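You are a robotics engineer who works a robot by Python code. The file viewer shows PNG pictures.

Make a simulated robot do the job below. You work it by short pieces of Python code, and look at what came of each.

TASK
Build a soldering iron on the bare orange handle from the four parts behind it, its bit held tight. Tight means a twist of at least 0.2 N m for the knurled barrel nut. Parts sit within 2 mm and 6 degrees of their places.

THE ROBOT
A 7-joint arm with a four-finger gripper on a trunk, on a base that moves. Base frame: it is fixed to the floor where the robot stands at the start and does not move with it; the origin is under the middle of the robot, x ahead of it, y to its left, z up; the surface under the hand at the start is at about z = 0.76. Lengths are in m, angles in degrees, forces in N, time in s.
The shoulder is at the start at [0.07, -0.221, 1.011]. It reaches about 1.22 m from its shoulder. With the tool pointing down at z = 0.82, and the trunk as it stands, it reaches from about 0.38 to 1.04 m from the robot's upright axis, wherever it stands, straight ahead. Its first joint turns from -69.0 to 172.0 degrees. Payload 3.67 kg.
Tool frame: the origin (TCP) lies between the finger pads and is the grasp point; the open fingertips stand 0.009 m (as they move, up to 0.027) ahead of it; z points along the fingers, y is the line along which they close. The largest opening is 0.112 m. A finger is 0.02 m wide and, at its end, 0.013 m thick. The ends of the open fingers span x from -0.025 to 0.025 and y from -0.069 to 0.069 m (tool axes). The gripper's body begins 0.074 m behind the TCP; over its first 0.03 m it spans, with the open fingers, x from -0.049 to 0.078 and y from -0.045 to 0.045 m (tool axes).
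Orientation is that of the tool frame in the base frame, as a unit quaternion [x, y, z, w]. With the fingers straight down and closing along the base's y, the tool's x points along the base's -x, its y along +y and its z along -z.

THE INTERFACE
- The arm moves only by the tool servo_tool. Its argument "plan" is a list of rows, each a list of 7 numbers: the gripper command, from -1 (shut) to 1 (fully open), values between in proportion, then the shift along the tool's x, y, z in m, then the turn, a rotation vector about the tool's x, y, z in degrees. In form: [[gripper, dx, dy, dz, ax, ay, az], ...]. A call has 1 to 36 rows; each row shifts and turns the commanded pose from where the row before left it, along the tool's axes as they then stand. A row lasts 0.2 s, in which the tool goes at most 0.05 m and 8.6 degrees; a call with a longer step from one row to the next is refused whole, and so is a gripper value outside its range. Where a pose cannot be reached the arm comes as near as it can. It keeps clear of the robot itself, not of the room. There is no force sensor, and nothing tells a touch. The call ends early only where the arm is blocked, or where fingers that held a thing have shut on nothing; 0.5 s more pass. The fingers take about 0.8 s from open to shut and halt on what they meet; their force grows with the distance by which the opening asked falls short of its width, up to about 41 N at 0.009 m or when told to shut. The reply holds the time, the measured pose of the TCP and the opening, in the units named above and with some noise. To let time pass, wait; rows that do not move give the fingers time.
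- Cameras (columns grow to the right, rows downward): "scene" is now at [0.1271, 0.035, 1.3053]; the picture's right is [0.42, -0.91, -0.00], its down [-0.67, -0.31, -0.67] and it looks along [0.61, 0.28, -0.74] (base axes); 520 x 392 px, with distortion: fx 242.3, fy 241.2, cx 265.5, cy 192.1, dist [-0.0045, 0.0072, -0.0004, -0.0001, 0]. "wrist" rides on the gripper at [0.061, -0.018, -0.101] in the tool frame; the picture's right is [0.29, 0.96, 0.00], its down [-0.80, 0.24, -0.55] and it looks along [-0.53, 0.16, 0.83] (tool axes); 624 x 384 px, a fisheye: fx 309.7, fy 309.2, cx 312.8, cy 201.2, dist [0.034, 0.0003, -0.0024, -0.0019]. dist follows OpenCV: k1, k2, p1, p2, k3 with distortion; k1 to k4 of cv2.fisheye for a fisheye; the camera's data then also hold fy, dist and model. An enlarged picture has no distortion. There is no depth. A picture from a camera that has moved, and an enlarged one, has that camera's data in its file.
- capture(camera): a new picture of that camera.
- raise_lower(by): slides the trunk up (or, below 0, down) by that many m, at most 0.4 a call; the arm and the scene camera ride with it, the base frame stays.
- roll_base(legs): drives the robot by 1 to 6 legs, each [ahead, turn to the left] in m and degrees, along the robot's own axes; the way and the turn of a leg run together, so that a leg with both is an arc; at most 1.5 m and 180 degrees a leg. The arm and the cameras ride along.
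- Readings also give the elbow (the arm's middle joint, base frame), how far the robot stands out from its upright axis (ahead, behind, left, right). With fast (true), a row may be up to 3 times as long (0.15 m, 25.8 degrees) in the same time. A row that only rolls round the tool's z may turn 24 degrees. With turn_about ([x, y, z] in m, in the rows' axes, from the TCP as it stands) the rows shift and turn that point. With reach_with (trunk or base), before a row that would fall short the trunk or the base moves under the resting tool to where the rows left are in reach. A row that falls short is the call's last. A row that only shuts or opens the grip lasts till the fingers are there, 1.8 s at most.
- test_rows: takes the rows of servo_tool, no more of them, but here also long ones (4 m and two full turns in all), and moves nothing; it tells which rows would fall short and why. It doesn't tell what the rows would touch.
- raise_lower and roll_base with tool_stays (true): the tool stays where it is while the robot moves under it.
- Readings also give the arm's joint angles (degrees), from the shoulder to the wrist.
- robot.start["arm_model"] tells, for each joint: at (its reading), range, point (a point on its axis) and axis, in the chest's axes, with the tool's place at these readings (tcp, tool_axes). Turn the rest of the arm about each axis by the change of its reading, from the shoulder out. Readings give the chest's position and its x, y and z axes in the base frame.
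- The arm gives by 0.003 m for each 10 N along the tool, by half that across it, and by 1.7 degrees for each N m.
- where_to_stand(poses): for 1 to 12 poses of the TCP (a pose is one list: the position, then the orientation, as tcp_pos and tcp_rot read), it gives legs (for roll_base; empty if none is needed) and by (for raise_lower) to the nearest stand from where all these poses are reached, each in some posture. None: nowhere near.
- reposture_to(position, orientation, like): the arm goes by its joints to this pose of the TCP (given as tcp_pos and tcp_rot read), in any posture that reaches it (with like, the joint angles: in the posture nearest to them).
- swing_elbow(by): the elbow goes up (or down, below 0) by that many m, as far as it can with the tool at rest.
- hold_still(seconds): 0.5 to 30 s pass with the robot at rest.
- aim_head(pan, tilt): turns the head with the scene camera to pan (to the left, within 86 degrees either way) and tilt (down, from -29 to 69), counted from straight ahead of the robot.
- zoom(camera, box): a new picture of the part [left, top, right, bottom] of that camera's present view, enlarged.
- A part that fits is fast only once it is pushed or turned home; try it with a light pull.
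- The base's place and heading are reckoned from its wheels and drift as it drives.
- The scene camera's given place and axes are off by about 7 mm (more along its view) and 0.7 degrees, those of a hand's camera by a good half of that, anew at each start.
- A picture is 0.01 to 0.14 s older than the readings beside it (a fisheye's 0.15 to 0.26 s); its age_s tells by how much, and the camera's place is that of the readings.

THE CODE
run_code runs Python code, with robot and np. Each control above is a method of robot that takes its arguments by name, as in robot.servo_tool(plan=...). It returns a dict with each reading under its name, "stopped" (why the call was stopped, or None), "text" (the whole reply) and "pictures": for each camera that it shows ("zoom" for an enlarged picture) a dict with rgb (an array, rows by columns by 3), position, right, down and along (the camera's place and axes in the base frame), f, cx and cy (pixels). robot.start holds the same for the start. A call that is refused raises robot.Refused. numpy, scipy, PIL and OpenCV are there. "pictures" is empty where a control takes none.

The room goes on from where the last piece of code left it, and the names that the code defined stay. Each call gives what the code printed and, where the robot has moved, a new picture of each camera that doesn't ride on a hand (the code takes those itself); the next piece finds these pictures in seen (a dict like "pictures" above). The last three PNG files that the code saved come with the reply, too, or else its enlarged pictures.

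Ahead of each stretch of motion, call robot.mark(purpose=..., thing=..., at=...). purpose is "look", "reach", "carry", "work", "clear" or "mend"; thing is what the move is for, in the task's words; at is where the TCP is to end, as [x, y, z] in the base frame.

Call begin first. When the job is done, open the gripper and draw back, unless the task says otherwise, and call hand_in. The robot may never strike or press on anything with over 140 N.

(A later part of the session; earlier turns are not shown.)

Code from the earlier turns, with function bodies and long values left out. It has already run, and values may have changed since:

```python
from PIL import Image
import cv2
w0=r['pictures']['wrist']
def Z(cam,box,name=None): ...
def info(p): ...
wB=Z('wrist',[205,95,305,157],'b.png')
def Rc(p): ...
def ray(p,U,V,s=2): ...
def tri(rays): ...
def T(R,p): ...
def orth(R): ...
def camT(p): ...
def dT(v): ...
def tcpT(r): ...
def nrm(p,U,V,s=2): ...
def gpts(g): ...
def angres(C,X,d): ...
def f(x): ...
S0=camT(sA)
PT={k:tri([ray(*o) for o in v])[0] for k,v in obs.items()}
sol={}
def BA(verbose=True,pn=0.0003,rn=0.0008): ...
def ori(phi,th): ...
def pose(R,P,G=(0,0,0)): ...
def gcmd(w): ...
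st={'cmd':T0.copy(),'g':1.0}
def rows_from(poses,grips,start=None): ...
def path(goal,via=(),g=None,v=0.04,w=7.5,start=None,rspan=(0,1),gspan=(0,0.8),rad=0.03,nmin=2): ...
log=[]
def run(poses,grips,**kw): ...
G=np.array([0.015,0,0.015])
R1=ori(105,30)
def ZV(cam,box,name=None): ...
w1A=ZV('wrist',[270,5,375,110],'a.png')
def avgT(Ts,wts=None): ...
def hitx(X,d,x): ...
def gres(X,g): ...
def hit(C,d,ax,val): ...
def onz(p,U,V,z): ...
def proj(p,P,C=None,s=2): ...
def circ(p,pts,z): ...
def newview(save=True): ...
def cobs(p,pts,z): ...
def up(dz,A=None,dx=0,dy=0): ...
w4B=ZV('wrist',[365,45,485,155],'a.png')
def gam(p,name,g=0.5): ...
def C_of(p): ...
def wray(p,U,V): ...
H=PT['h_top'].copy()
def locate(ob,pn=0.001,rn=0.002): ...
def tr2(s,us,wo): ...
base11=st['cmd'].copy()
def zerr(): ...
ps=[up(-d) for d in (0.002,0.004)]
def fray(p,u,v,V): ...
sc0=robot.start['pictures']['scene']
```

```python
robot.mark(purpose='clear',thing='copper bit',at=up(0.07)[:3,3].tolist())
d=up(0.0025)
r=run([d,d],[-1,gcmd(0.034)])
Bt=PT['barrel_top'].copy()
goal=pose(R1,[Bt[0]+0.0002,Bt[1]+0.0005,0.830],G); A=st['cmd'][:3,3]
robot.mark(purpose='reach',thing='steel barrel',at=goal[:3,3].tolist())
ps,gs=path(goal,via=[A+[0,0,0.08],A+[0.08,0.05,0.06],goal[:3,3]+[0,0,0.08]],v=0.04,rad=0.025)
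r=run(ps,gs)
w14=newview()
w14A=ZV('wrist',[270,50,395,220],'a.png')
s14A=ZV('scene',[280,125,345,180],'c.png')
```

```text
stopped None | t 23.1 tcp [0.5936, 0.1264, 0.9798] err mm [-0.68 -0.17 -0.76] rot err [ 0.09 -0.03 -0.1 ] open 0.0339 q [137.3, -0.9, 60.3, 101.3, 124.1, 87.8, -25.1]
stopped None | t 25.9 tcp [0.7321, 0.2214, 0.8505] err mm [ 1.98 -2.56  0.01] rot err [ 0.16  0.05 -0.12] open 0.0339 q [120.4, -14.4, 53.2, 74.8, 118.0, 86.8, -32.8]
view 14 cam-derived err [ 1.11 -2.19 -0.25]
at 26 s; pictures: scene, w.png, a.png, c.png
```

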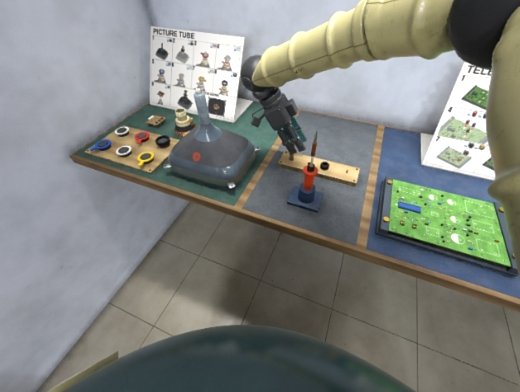

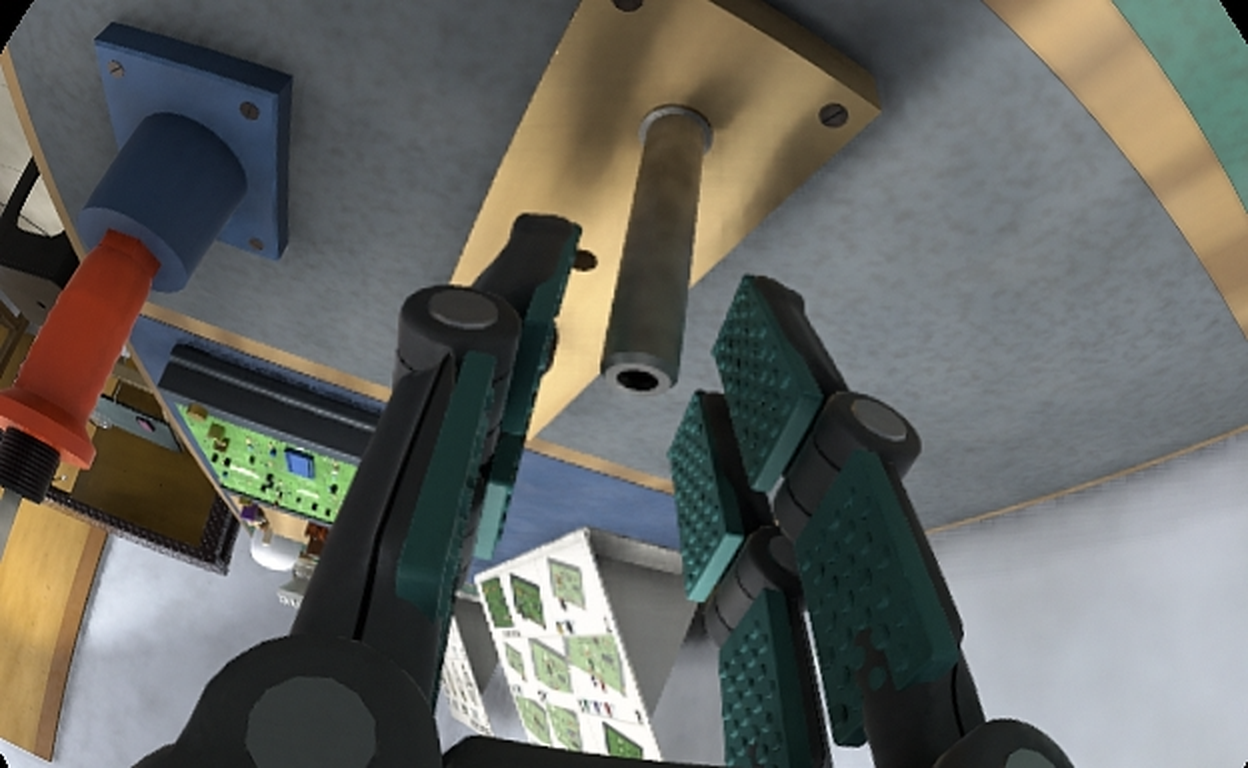

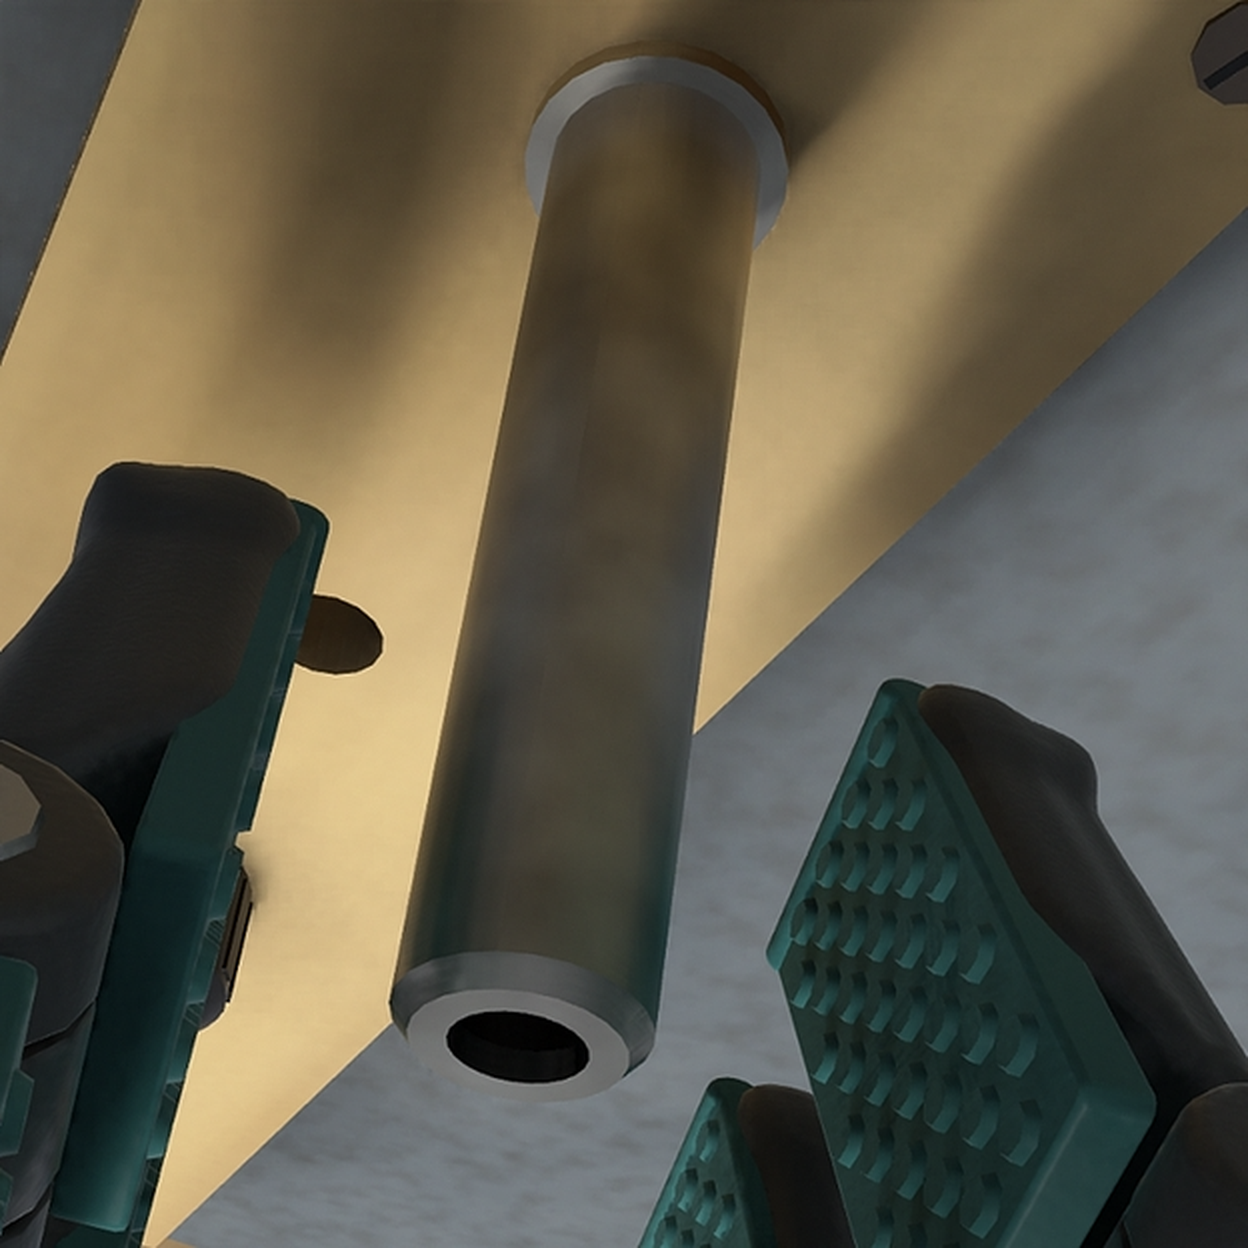

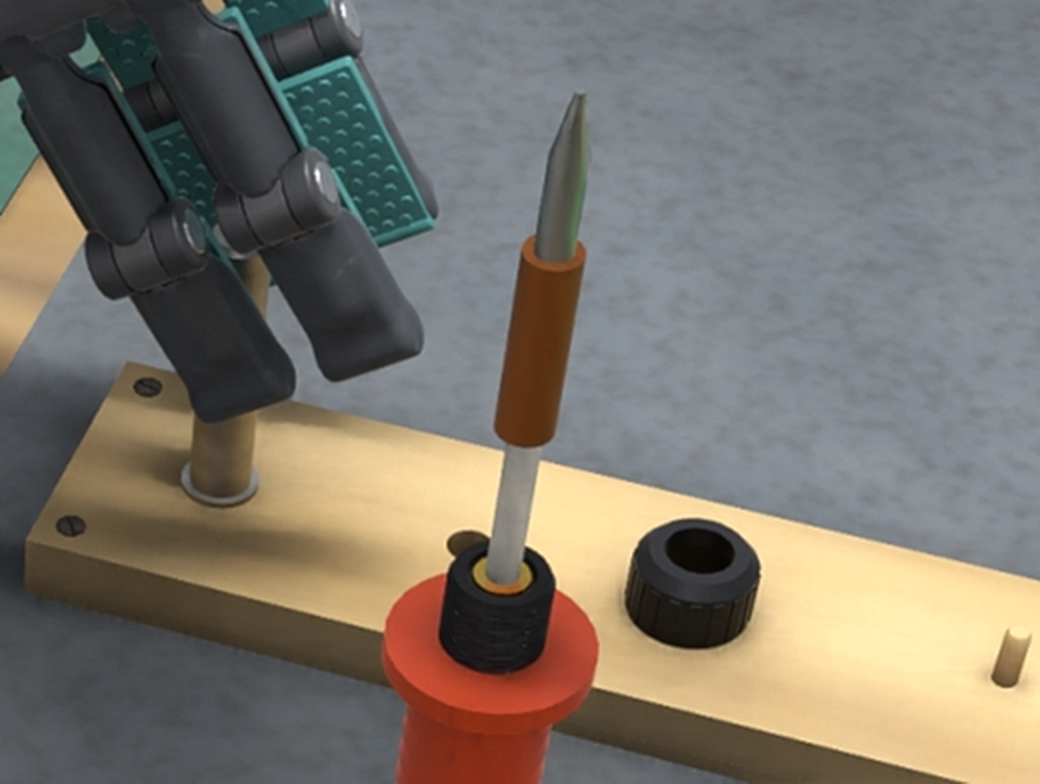

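```python
bt=cobs(w14A,[(446,1040),(589,1053),(505,1010),(530,1083)],Bt[2])
bb=cobs(w14A,[(525,165),(789,178),(660,56),(541,217),(752,250)],0.7786)
V=locate([(Bt,bt),(np.r_[Bt[:2],0.7786],bb)])
for P in (Bt,np.r_[Bt[:2],0.7776]): print(np.linalg.inv(V)@np.r_[P,1])
off=np.array([699,550])-proj(s14A,PT['nut_top'])[0]; print(off)
for u in [(502,572),(524,427),(554,252),(580,96)]: print(hit(C_of(s14A),nrm(s14A,*(np.array(u)-off)),0,H[0])-H)
```

```text
circle [0.7279 0.23  ] 7.63
circle [0.7283 0.2292] 17.9
locate cost 0.4 actual-cmd mm [ 0.97 -1.45  0.75] [ 0.06 -0.   -0.12]
[ 0.0074 -0.0009 -0.0006  1.    ]
[ 0.0426 -0.0009  0.0605  1.    ]
[ 0.621  -2.0194]
[-0.     -0.0003  0.0005]
[0.    0.    0.033]
[ 0.     -0.0001  0.0691]
[ 0.     -0.0001  0.0986]
at 26 s; pictures: none, as the robot has not moved
```

```python
d=st['cmd']@dT(np.array([0,-0.0009,0,0,0,0]))
r=run([d,d],[gcmd(0.025),-1])
w15=newview(False); w15A=ZV('wrist',[270,50,395,220],'b.png')
assert 0.012<r['opening']<0.016
Gr=np.array([0.0426,0,0.0605])
goal=pose(R1,H+[-0.0006,0.001,0.0982+0.008],Gr); A=st['cmd'][:3,3]
robot.mark(purpose='carry',thing='steel barrel',at=pose(R1,H,Gr)[:3,3].tolist())
pre=[up(0.006),up(0.018)]
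ps,gs=path(goal,via=[A+[0,0,0.11],goal[:3,3]+[0.055,0.04,0.028],goal[:3,3]+[0,0,0.022]],start=pre[-1],v=0.04)
r=run(pre+ps,[-1]*2+gs)
w16=newview(False)
w16A=ZV('wrist',[295,0,395,125],'a.png')
s16A=ZV('scene',[285,112,345,176],'c.png')
```

```text
stopped None | t 26.9 tcp [0.7306, 0.2213, 0.8502] err mm [ 1.35 -2.42 -0.29] rot err [ 0.16  0.05 -0.12] open 0.014 q [120.4, -14.4, 53.3, 74.9, 118.0, 86.8, -32.8]
view 15 cam-derived err [ 0.51 -1.47  0.1 ]
stopped None | t 30.0 tcp [0.5932, 0.1276, 1.0765] err mm [-0.41  1.3   0.79] rot err [ 0.16  0.05 -0.12] open 0.014 q [141.5, 1.0, 63.8, 96.7, 127.4, 95.2, -30.1]
view 16 cam-derived err [-0.58  0.41  0.43]
at 30 s; pictures: scene, b.png, a.png, c.png
```

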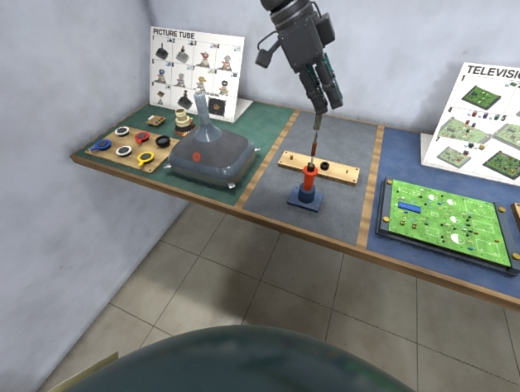

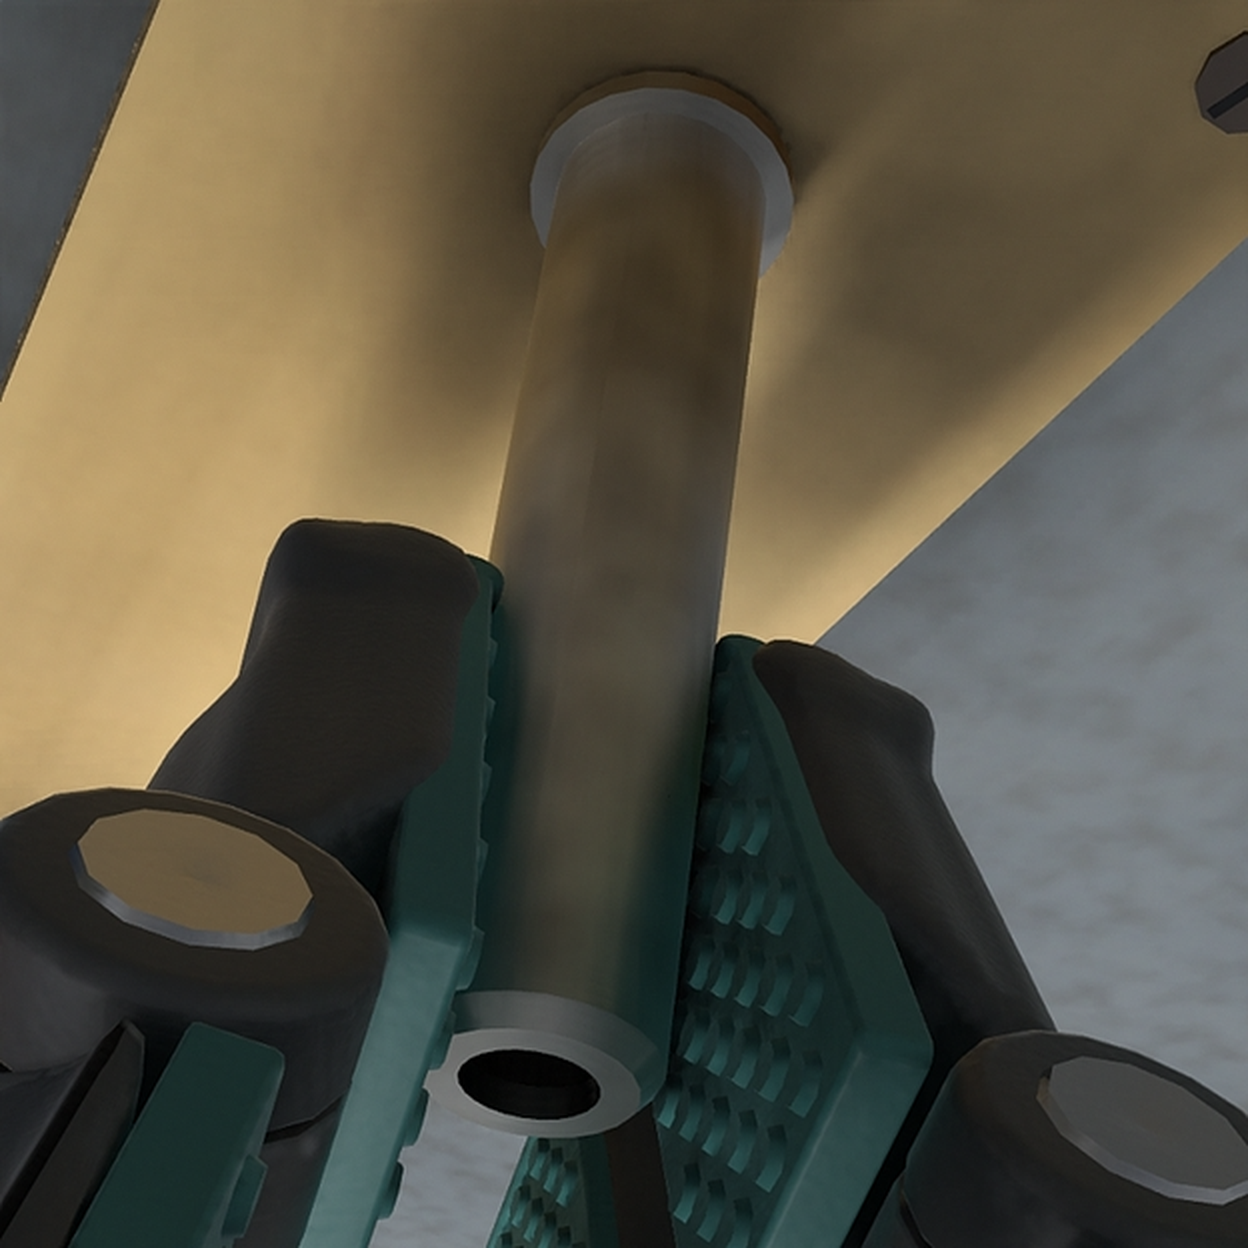

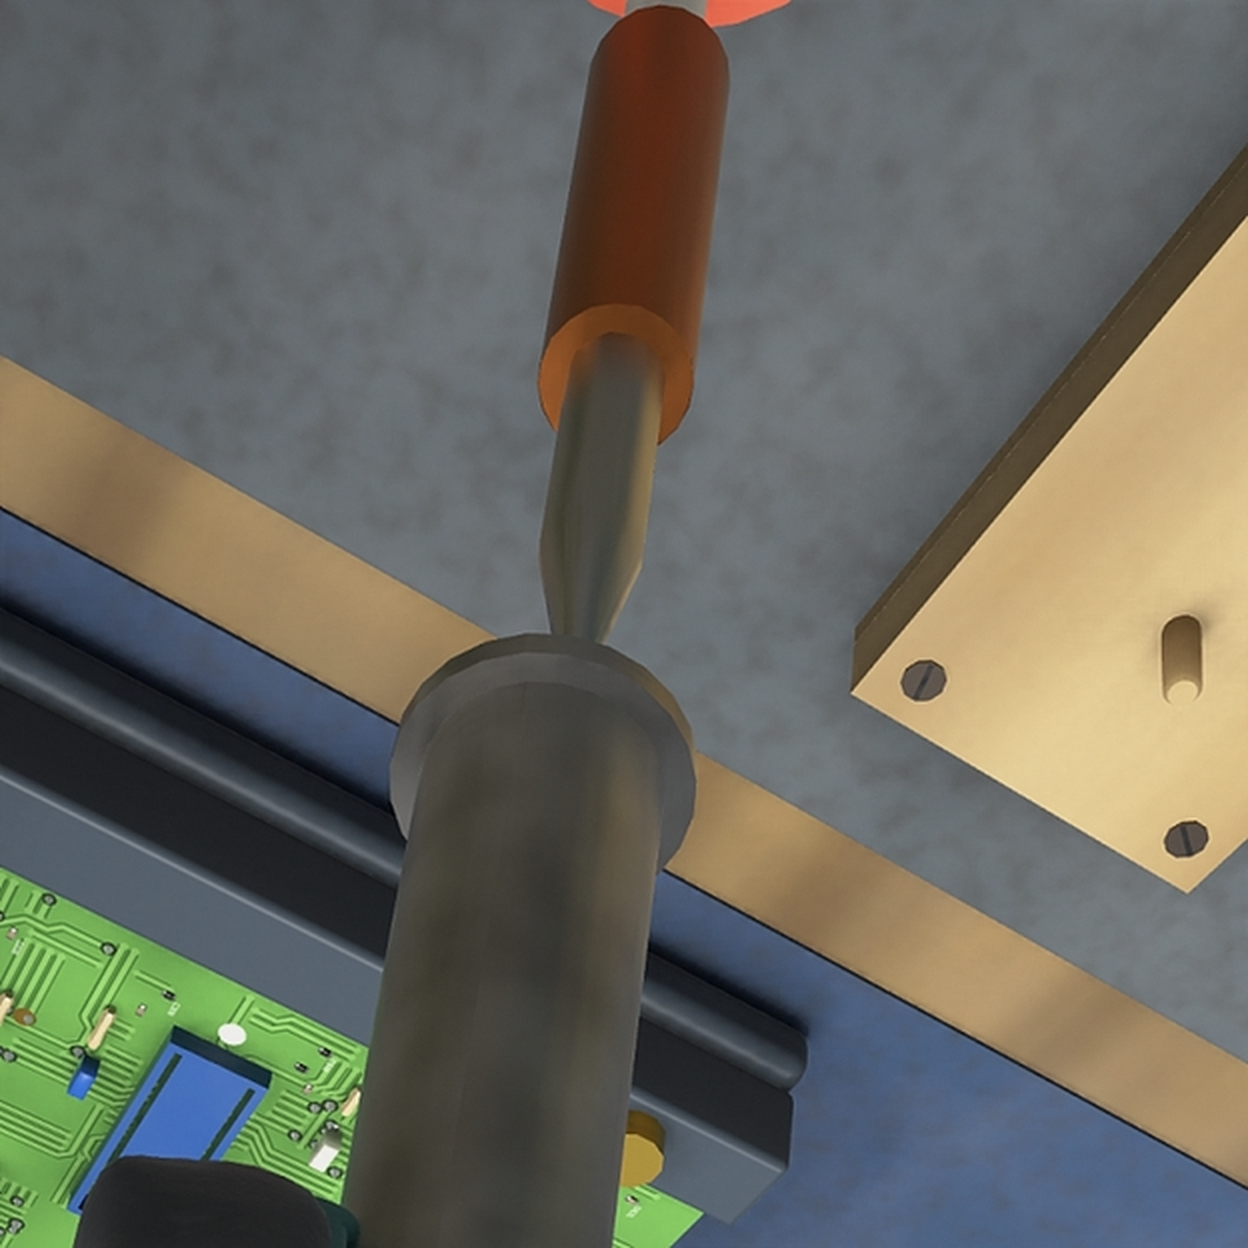

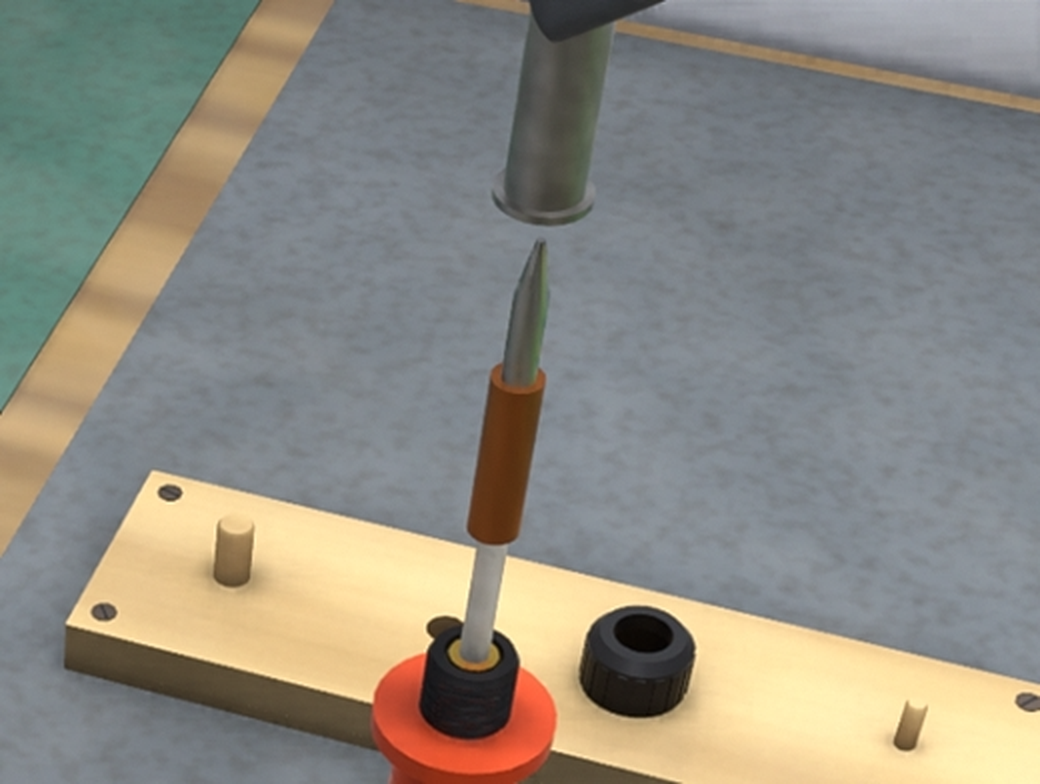

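```python
b16=st['cmd'].copy()
ps=[up(-d,b16,dx=0.0015,dy=-0.0002) for d in (0.004,0.012,0.022,0.030,0.034)]
r=run(ps,[-1]*len(ps))
w17=newview(False)
w17A=ZV('wrist',[295,0,395,125],'a.png')
s17A=ZV('scene',[295,125,335,160],'c.png')
```

```text
stopped None | t 31.3 tcp [0.5968, 0.1253, 1.0412] err mm [ 1.69 -0.8  -0.51] rot err [ 0.01 -0.01 -0.28] open 0.014 q [140.2, 0.4, 62.2, 98.4, 126.4, 92.2, -28.7]
view 17 cam-derived err [ 1.41 -0.54  0.63]
at 31 s; pictures: scene, a.png, c.png
```

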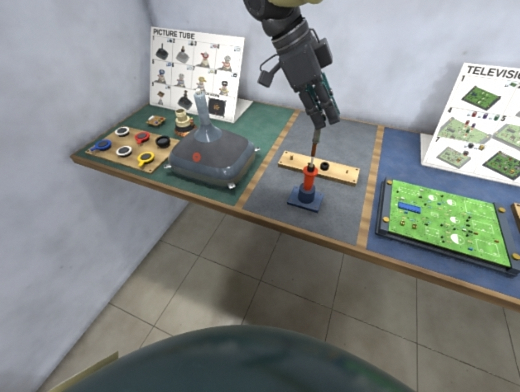

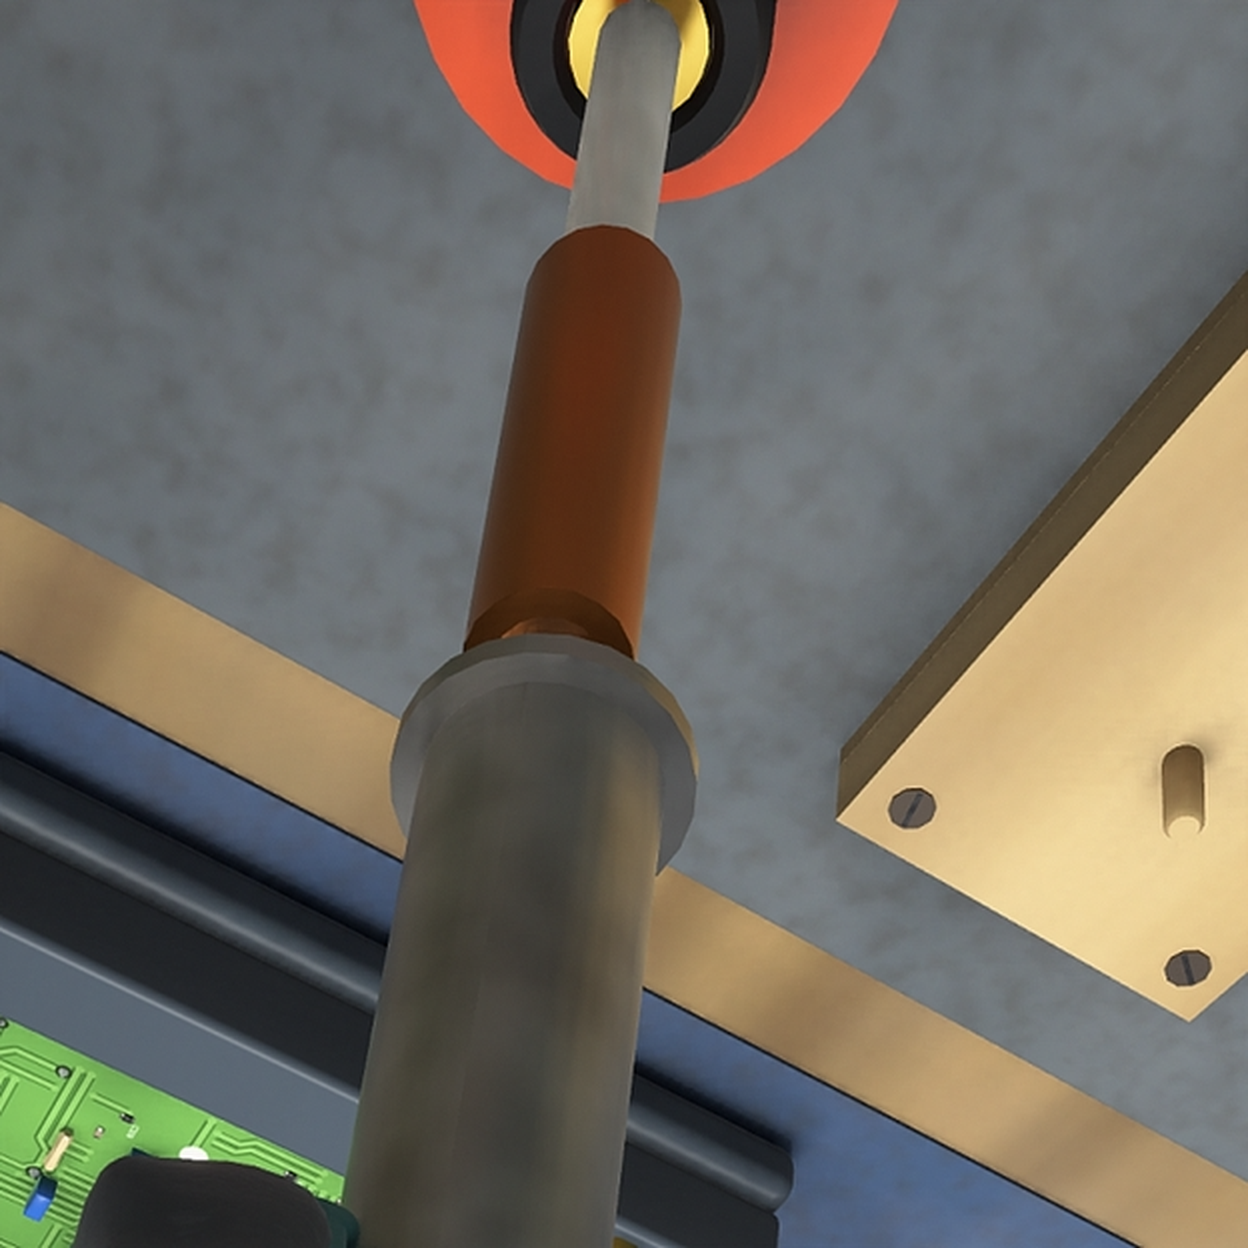

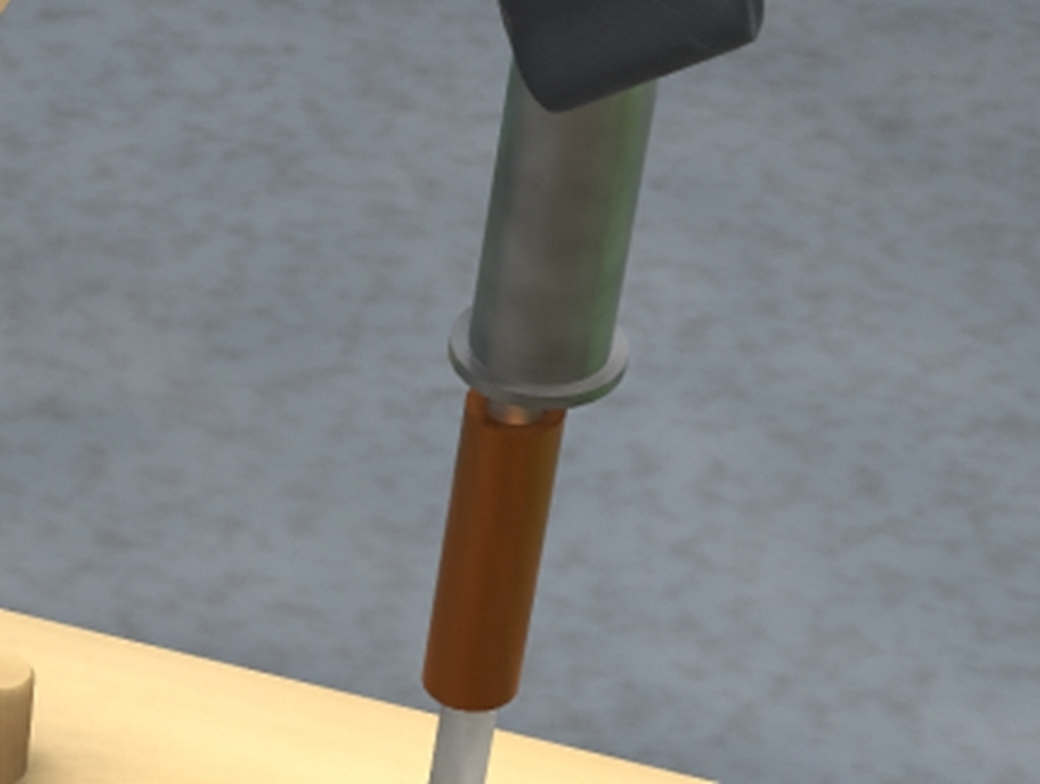

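```python
ps=[up(-0.003,dx=-0.0013,dy=0.001)]
r=run(ps,[-1]*len(ps))
w18=newview(False)
w18A=ZV('wrist',[295,0,395,125],'a.png')
s18A=ZV('scene',[295,125,335,160],'c.png')
```

```text
stopped None | t 31.7 tcp [0.5945, 0.127, 1.0368] err mm [ 0.69 -0.1  -1.91] rot err [ 0.09 -0.03 -0.1 ] open 0.014 q [140.1, 0.2, 62.2, 98.7, 126.3, 92.0, -28.4]
view 18 cam-derived err [ 0.65 -0.41 -0.08]
at 32 s; pictures: scene, a.png, c.png
```

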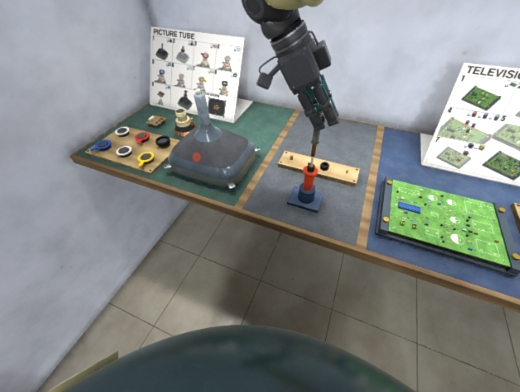

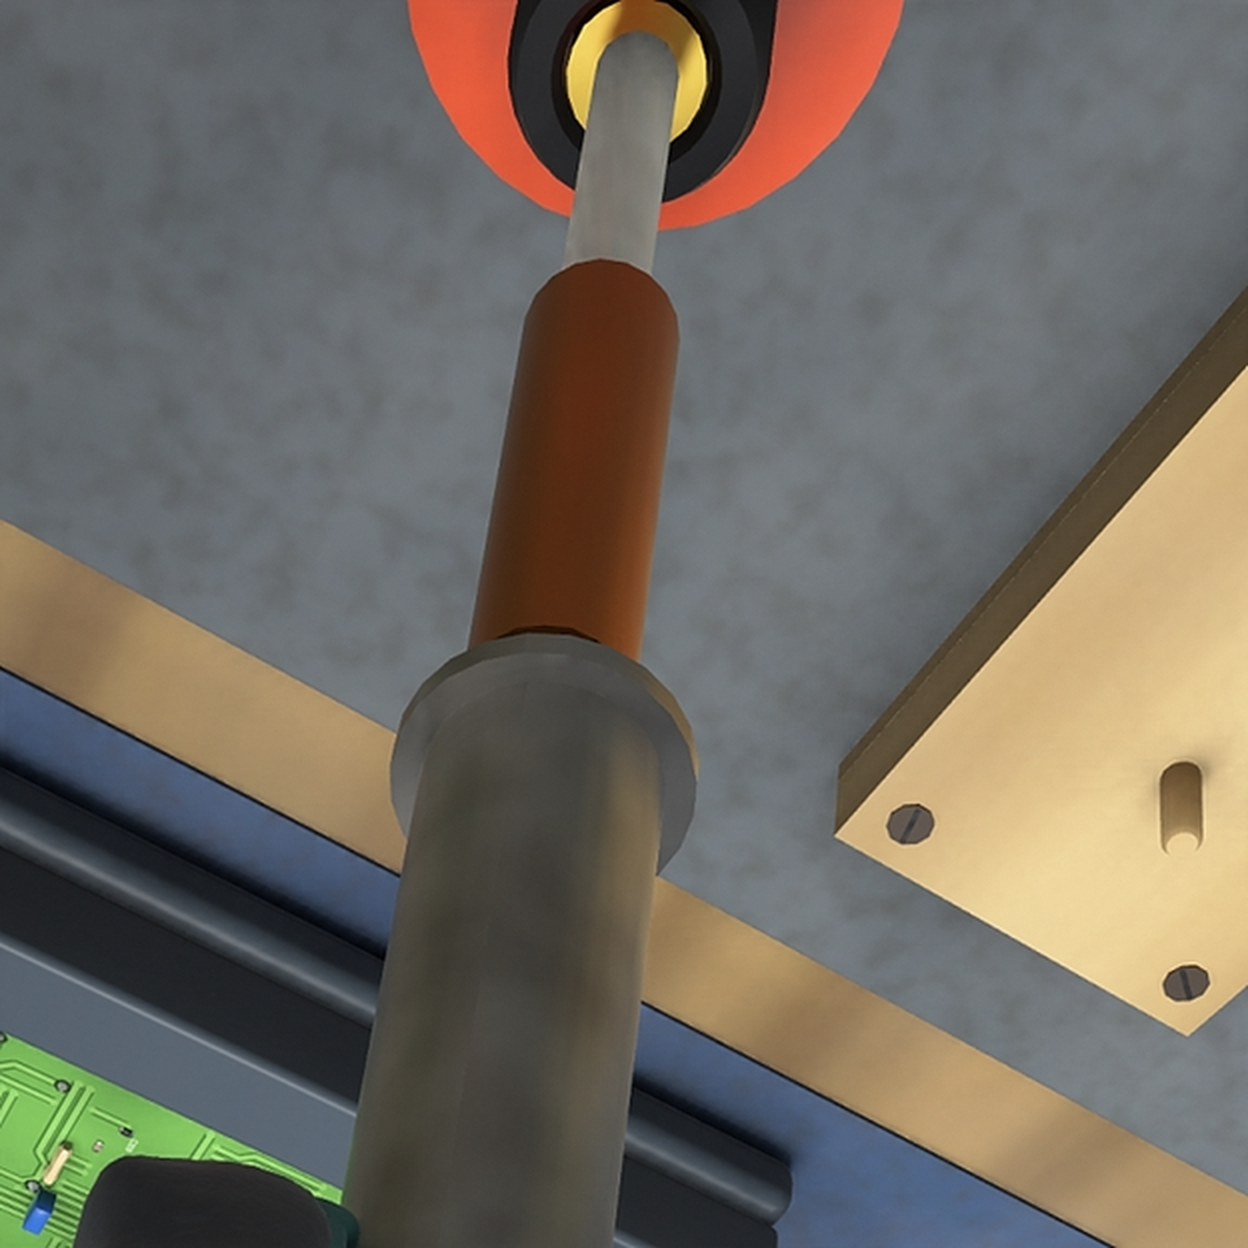

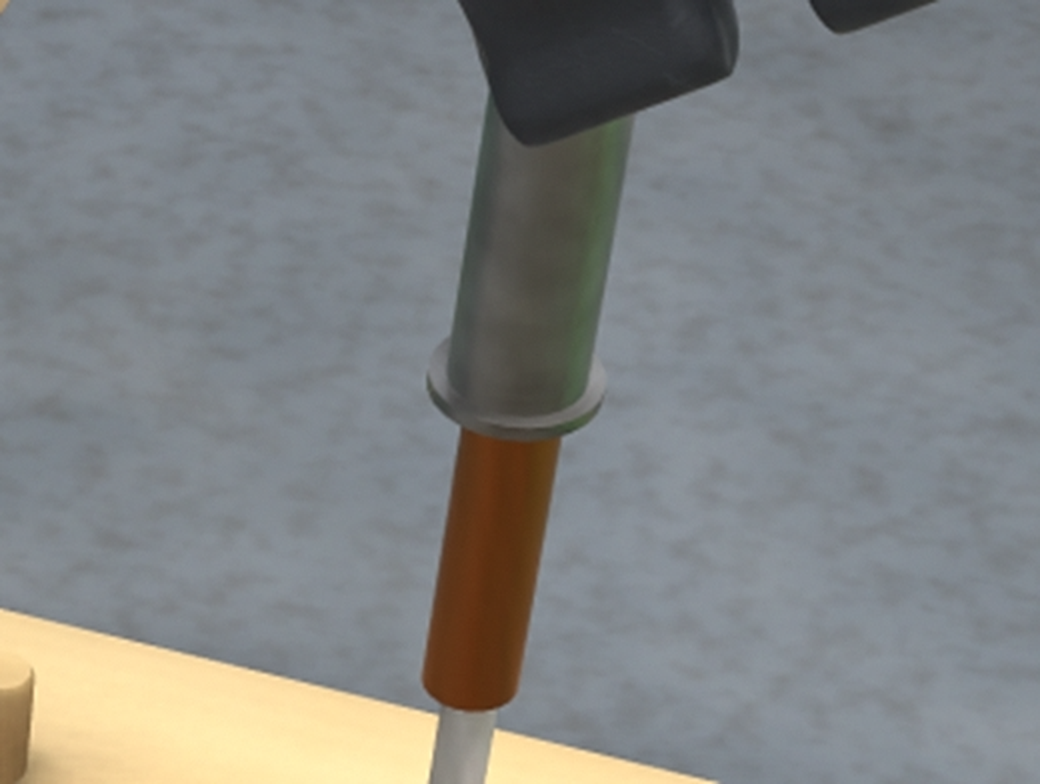

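```python
b18=st['cmd'].copy()
ps=[up(-d,b18,dx=-0.0002) for d in (0.003,0.007)]
r=run(ps,[-1]*len(ps))
if zerr()<2.2:
    ps=[up(-d,b18,dx=-0.0002) for d in (0.013,0.022,0.031,0.039,0.047,0.055,0.062,0.067,0.070,0.072)]
    r=run(ps,[-1]*len(ps))
w19=newview(False)
w19A=ZV('wrist',[270,20,395,240],'a.png')
s19A=ZV('scene',[292,145,332,180],'c.png')
```

```text
stopped None | t 32.4 tcp [0.5956, 0.1261, 1.0311] err mm [ 1.99 -1.   -0.61] rot err [ 0.09 -0.03 -0.1 ] open 0.014 q [139.7, 0.1, 61.9, 99.0, 126.1, 91.5, -28.0]
stopped None | t 34.6 tcp [0.5934, 0.1277, 0.9677] err mm [-0.21  0.6   0.99] rot err [ 0.09 -0.03 -0.1 ] open 0.014 q [136.5, -1.3, 59.9, 101.7, 123.5, 87.0, -24.4]
view 19 cam-derived err [-0.66 -0.68  1.58]
at 35 s; pictures: scene, a.png, c.png
```

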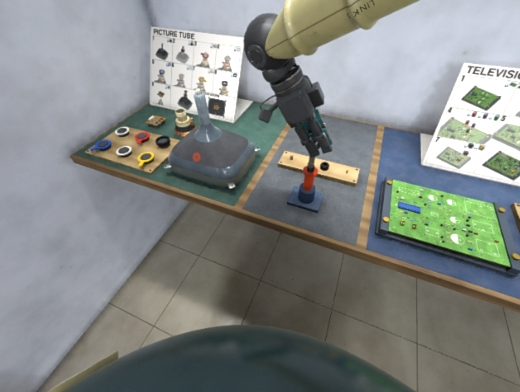

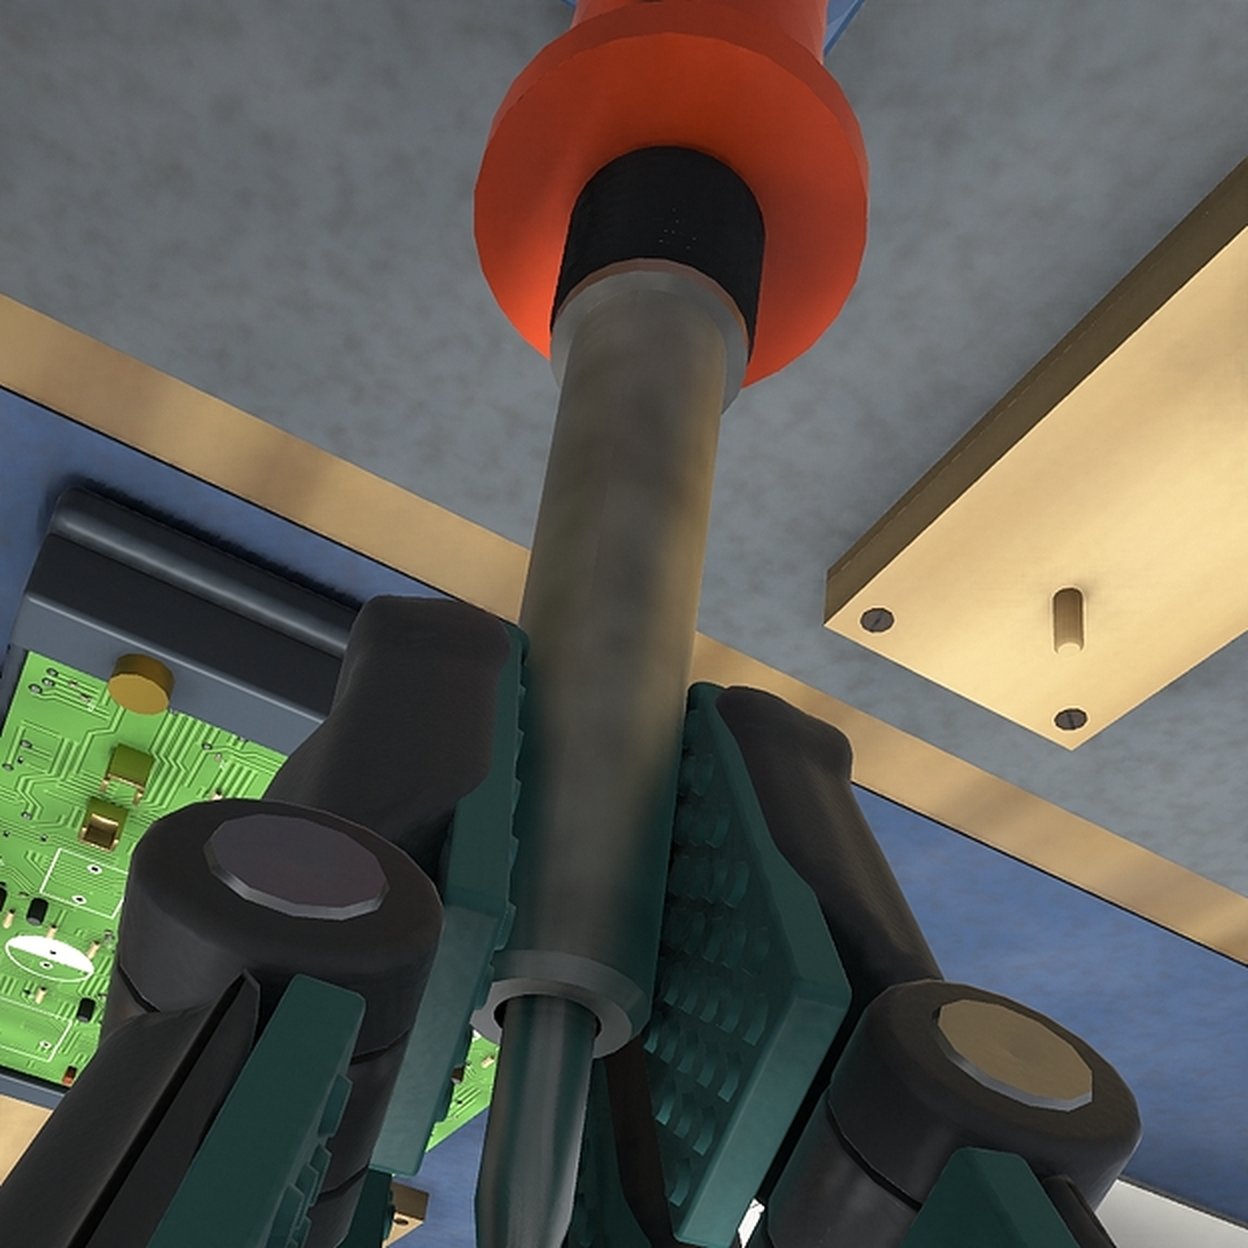

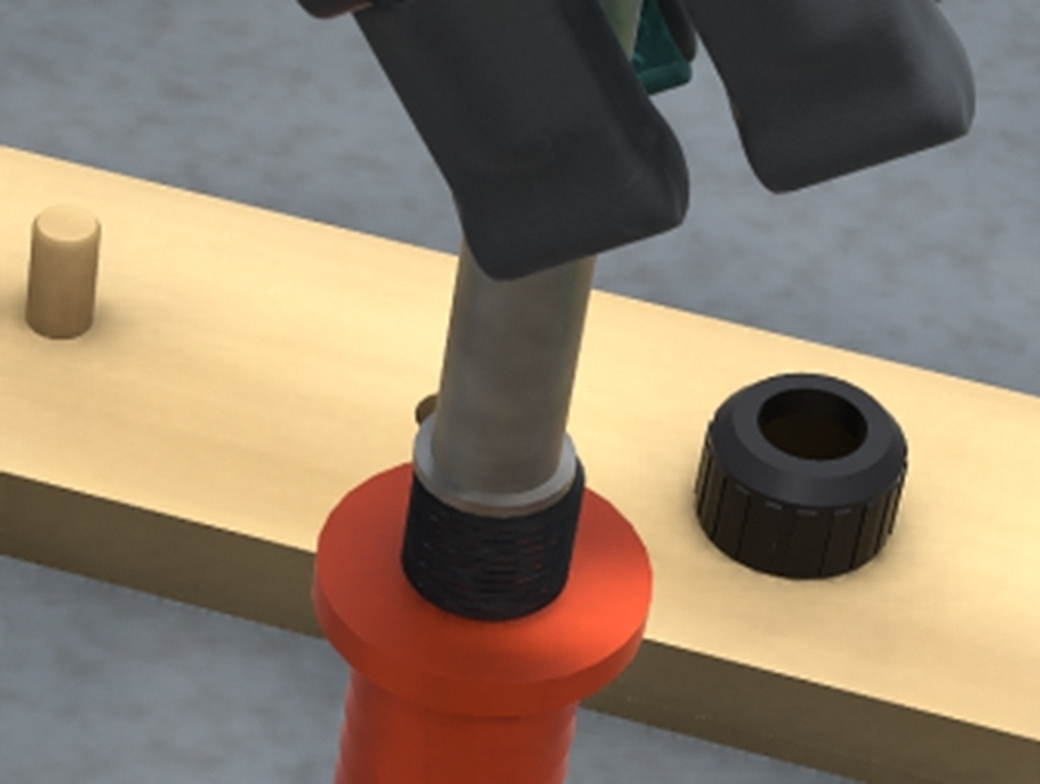

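```python
print([ (l[1].get("joints allow a turn about the tool's z of"),l[1]['joint angles'][-1]) for l in log])
N=PT['nut_top'].copy()
tests=[up(0.07),pose(ori(170,0),N+[0,0,0.06]),pose(ori(170,0),N+[0,0,0.016]),pose(ori(200,0),N+[0,0,0.2]),pose(ori(225,0),H+[0,0,0.15]),pose(ori(225,0),H+[0,0,0.03])]
tests+=[pose(ori(225-a,0),H+[0,0,0.03]) for a in range(20,341,20)]
print(robot.test_rows(plan=rows_from(tests,[0]*len(tests)))['text'])
for dz in (0.004,0.005,0.006): print('lip',dz,np.linalg.norm(onz(w4B,935,441,N[2]-dz)[:2]-N[:2]),np.linalg.norm(onz(wB,975,800,N[2]-dz)[:2]-N[:2]))
a=w1A['rgb'][400:600,90:330]; a=(255*(a/255.)**0.4).astype(np.uint8); Image.fromarray(a).resize((960,800),Image.LANCZOS).save('a.png')
```

```text
[([100.0, -140.0], -34.5), ([100.0, -140.0], -32.2), ([100.0, -140.0], -32.2), ([110.0, -150.0], -26.0), ([100.0, -160.0], -25.3), ([100.0, -160.0], -24.1), ([100.0, -160.0], -24.2), ([100.0, -160.0], -24.2), ([170.0, -140.0], -31.5), ([170.0, -140.0], -31.5), ([110.0, -150.0], -27.8), ([110.0, -150.0], -27.0), ([110.0, -150.0], -26.7), ([100.0, -150.0], -25.5), ([100.0, -160.0], -25.2), ([100.0, -150.0], -25.1), ([60.0, -140.0], -32.8), ([60.0, -140.0], -32.8), ([120.0, -150.0], -30.1), ([120.0, -150.0], -28.7), ([120.0, -150.0], -28.4), ([120.0, -150.0], -28.0), ([100.0, -160.0], -24.4)]
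every row is in reach
lip 0.004 0.007040053984587629 0.007387816152616789
lip 0.005 0.007877863874261357 0.007798172200225019
lip 0.006 0.008719399570146811 0.008209548237879016
at 35 s; pictures: scene, a.png
```

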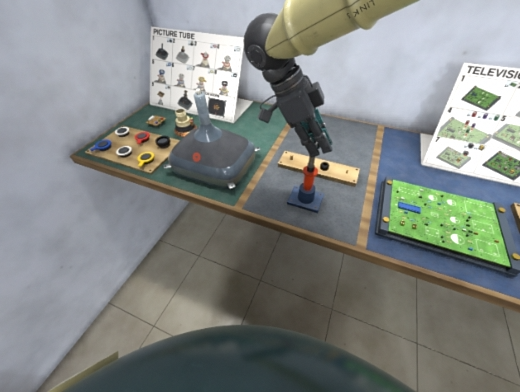

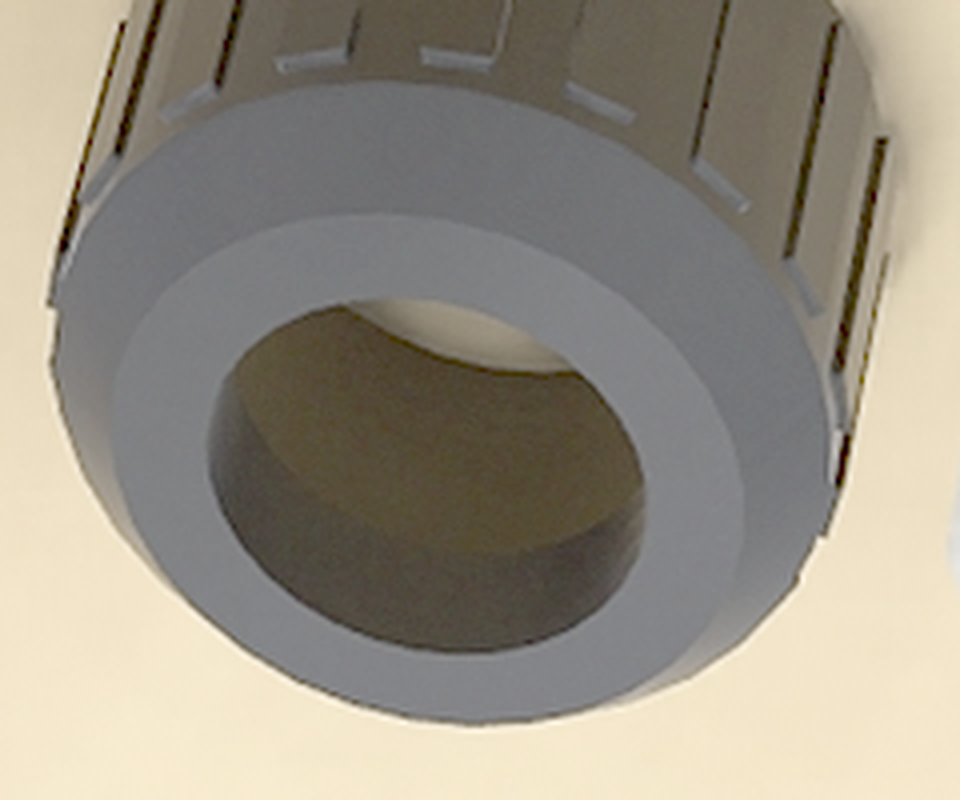

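```python
d=up(-0.001,dy=-0.0004)
r=run([d],[-1])
w20=newview(False); s20A=ZV('scene',[298,153,324,174]); gam(s20A,'b.png',0.6)
robot.mark(purpose='clear',thing='steel barrel',at=up(0.08)[:3,3].tolist())
r=run([d],[gcmd(0.044)])
goal=pose(ori(180,0),N+[-0.0004,0.0008,0.0158]); A=st['cmd'][:3,3]
robot.mark(purpose='reach',thing='knurled barrel nut',at=goal[:3,3].tolist())
ps,gs=path(goal,via=[A+[0,0,0.095],A+[0.085,-0.005,0.08],goal[:3,3]+[0,0,0.1]],v=0.04,rad=0.025,rspan=(0.2,0.92))
print(len(ps))
r=run(ps,gs)
w21=newview(False)
w21A=ZV('wrist',[250,110,400,240]); gam(w21A,'a.png',0.7)
s21A=ZV('scene',[292,125,352,180],'c.png')
```

```text
stopped None | t 35.0 tcp [0.5933, 0.1277, 0.9676] err mm [-0.31  1.    1.89] rot err [ 0.09 -0.03 -0.1 ] open 0.014 q [136.5, -1.3, 59.9, 101.7, 123.5, 87.0, -24.3]
view 20 cam-derived err [-0.69 -0.44  2.58]
stopped None | t 35.7 tcp [0.5953, 0.1266, 0.9655] err mm [ 1.69 -0.1  -0.21] rot err [ 0.09 -0.03 -0.1 ] open 0.044 q [136.4, -1.3, 59.8, 101.8, 123.4, 86.8, -24.2]
19
stopped None | t 39.7 tcp [0.7307, 0.1173, 0.8098] err mm [-0.03 -1.43 -0.56] rot err [-0.11 -0.    0.23] open 0.044 q [108.9, 13.7, 67.8, 92.9, 108.2, 72.5, -107.4]
view 21 cam-derived err [ 0.34 -1.73  0.45]
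at 40 s; pictures: scene, b.png, a.png, c.png
```

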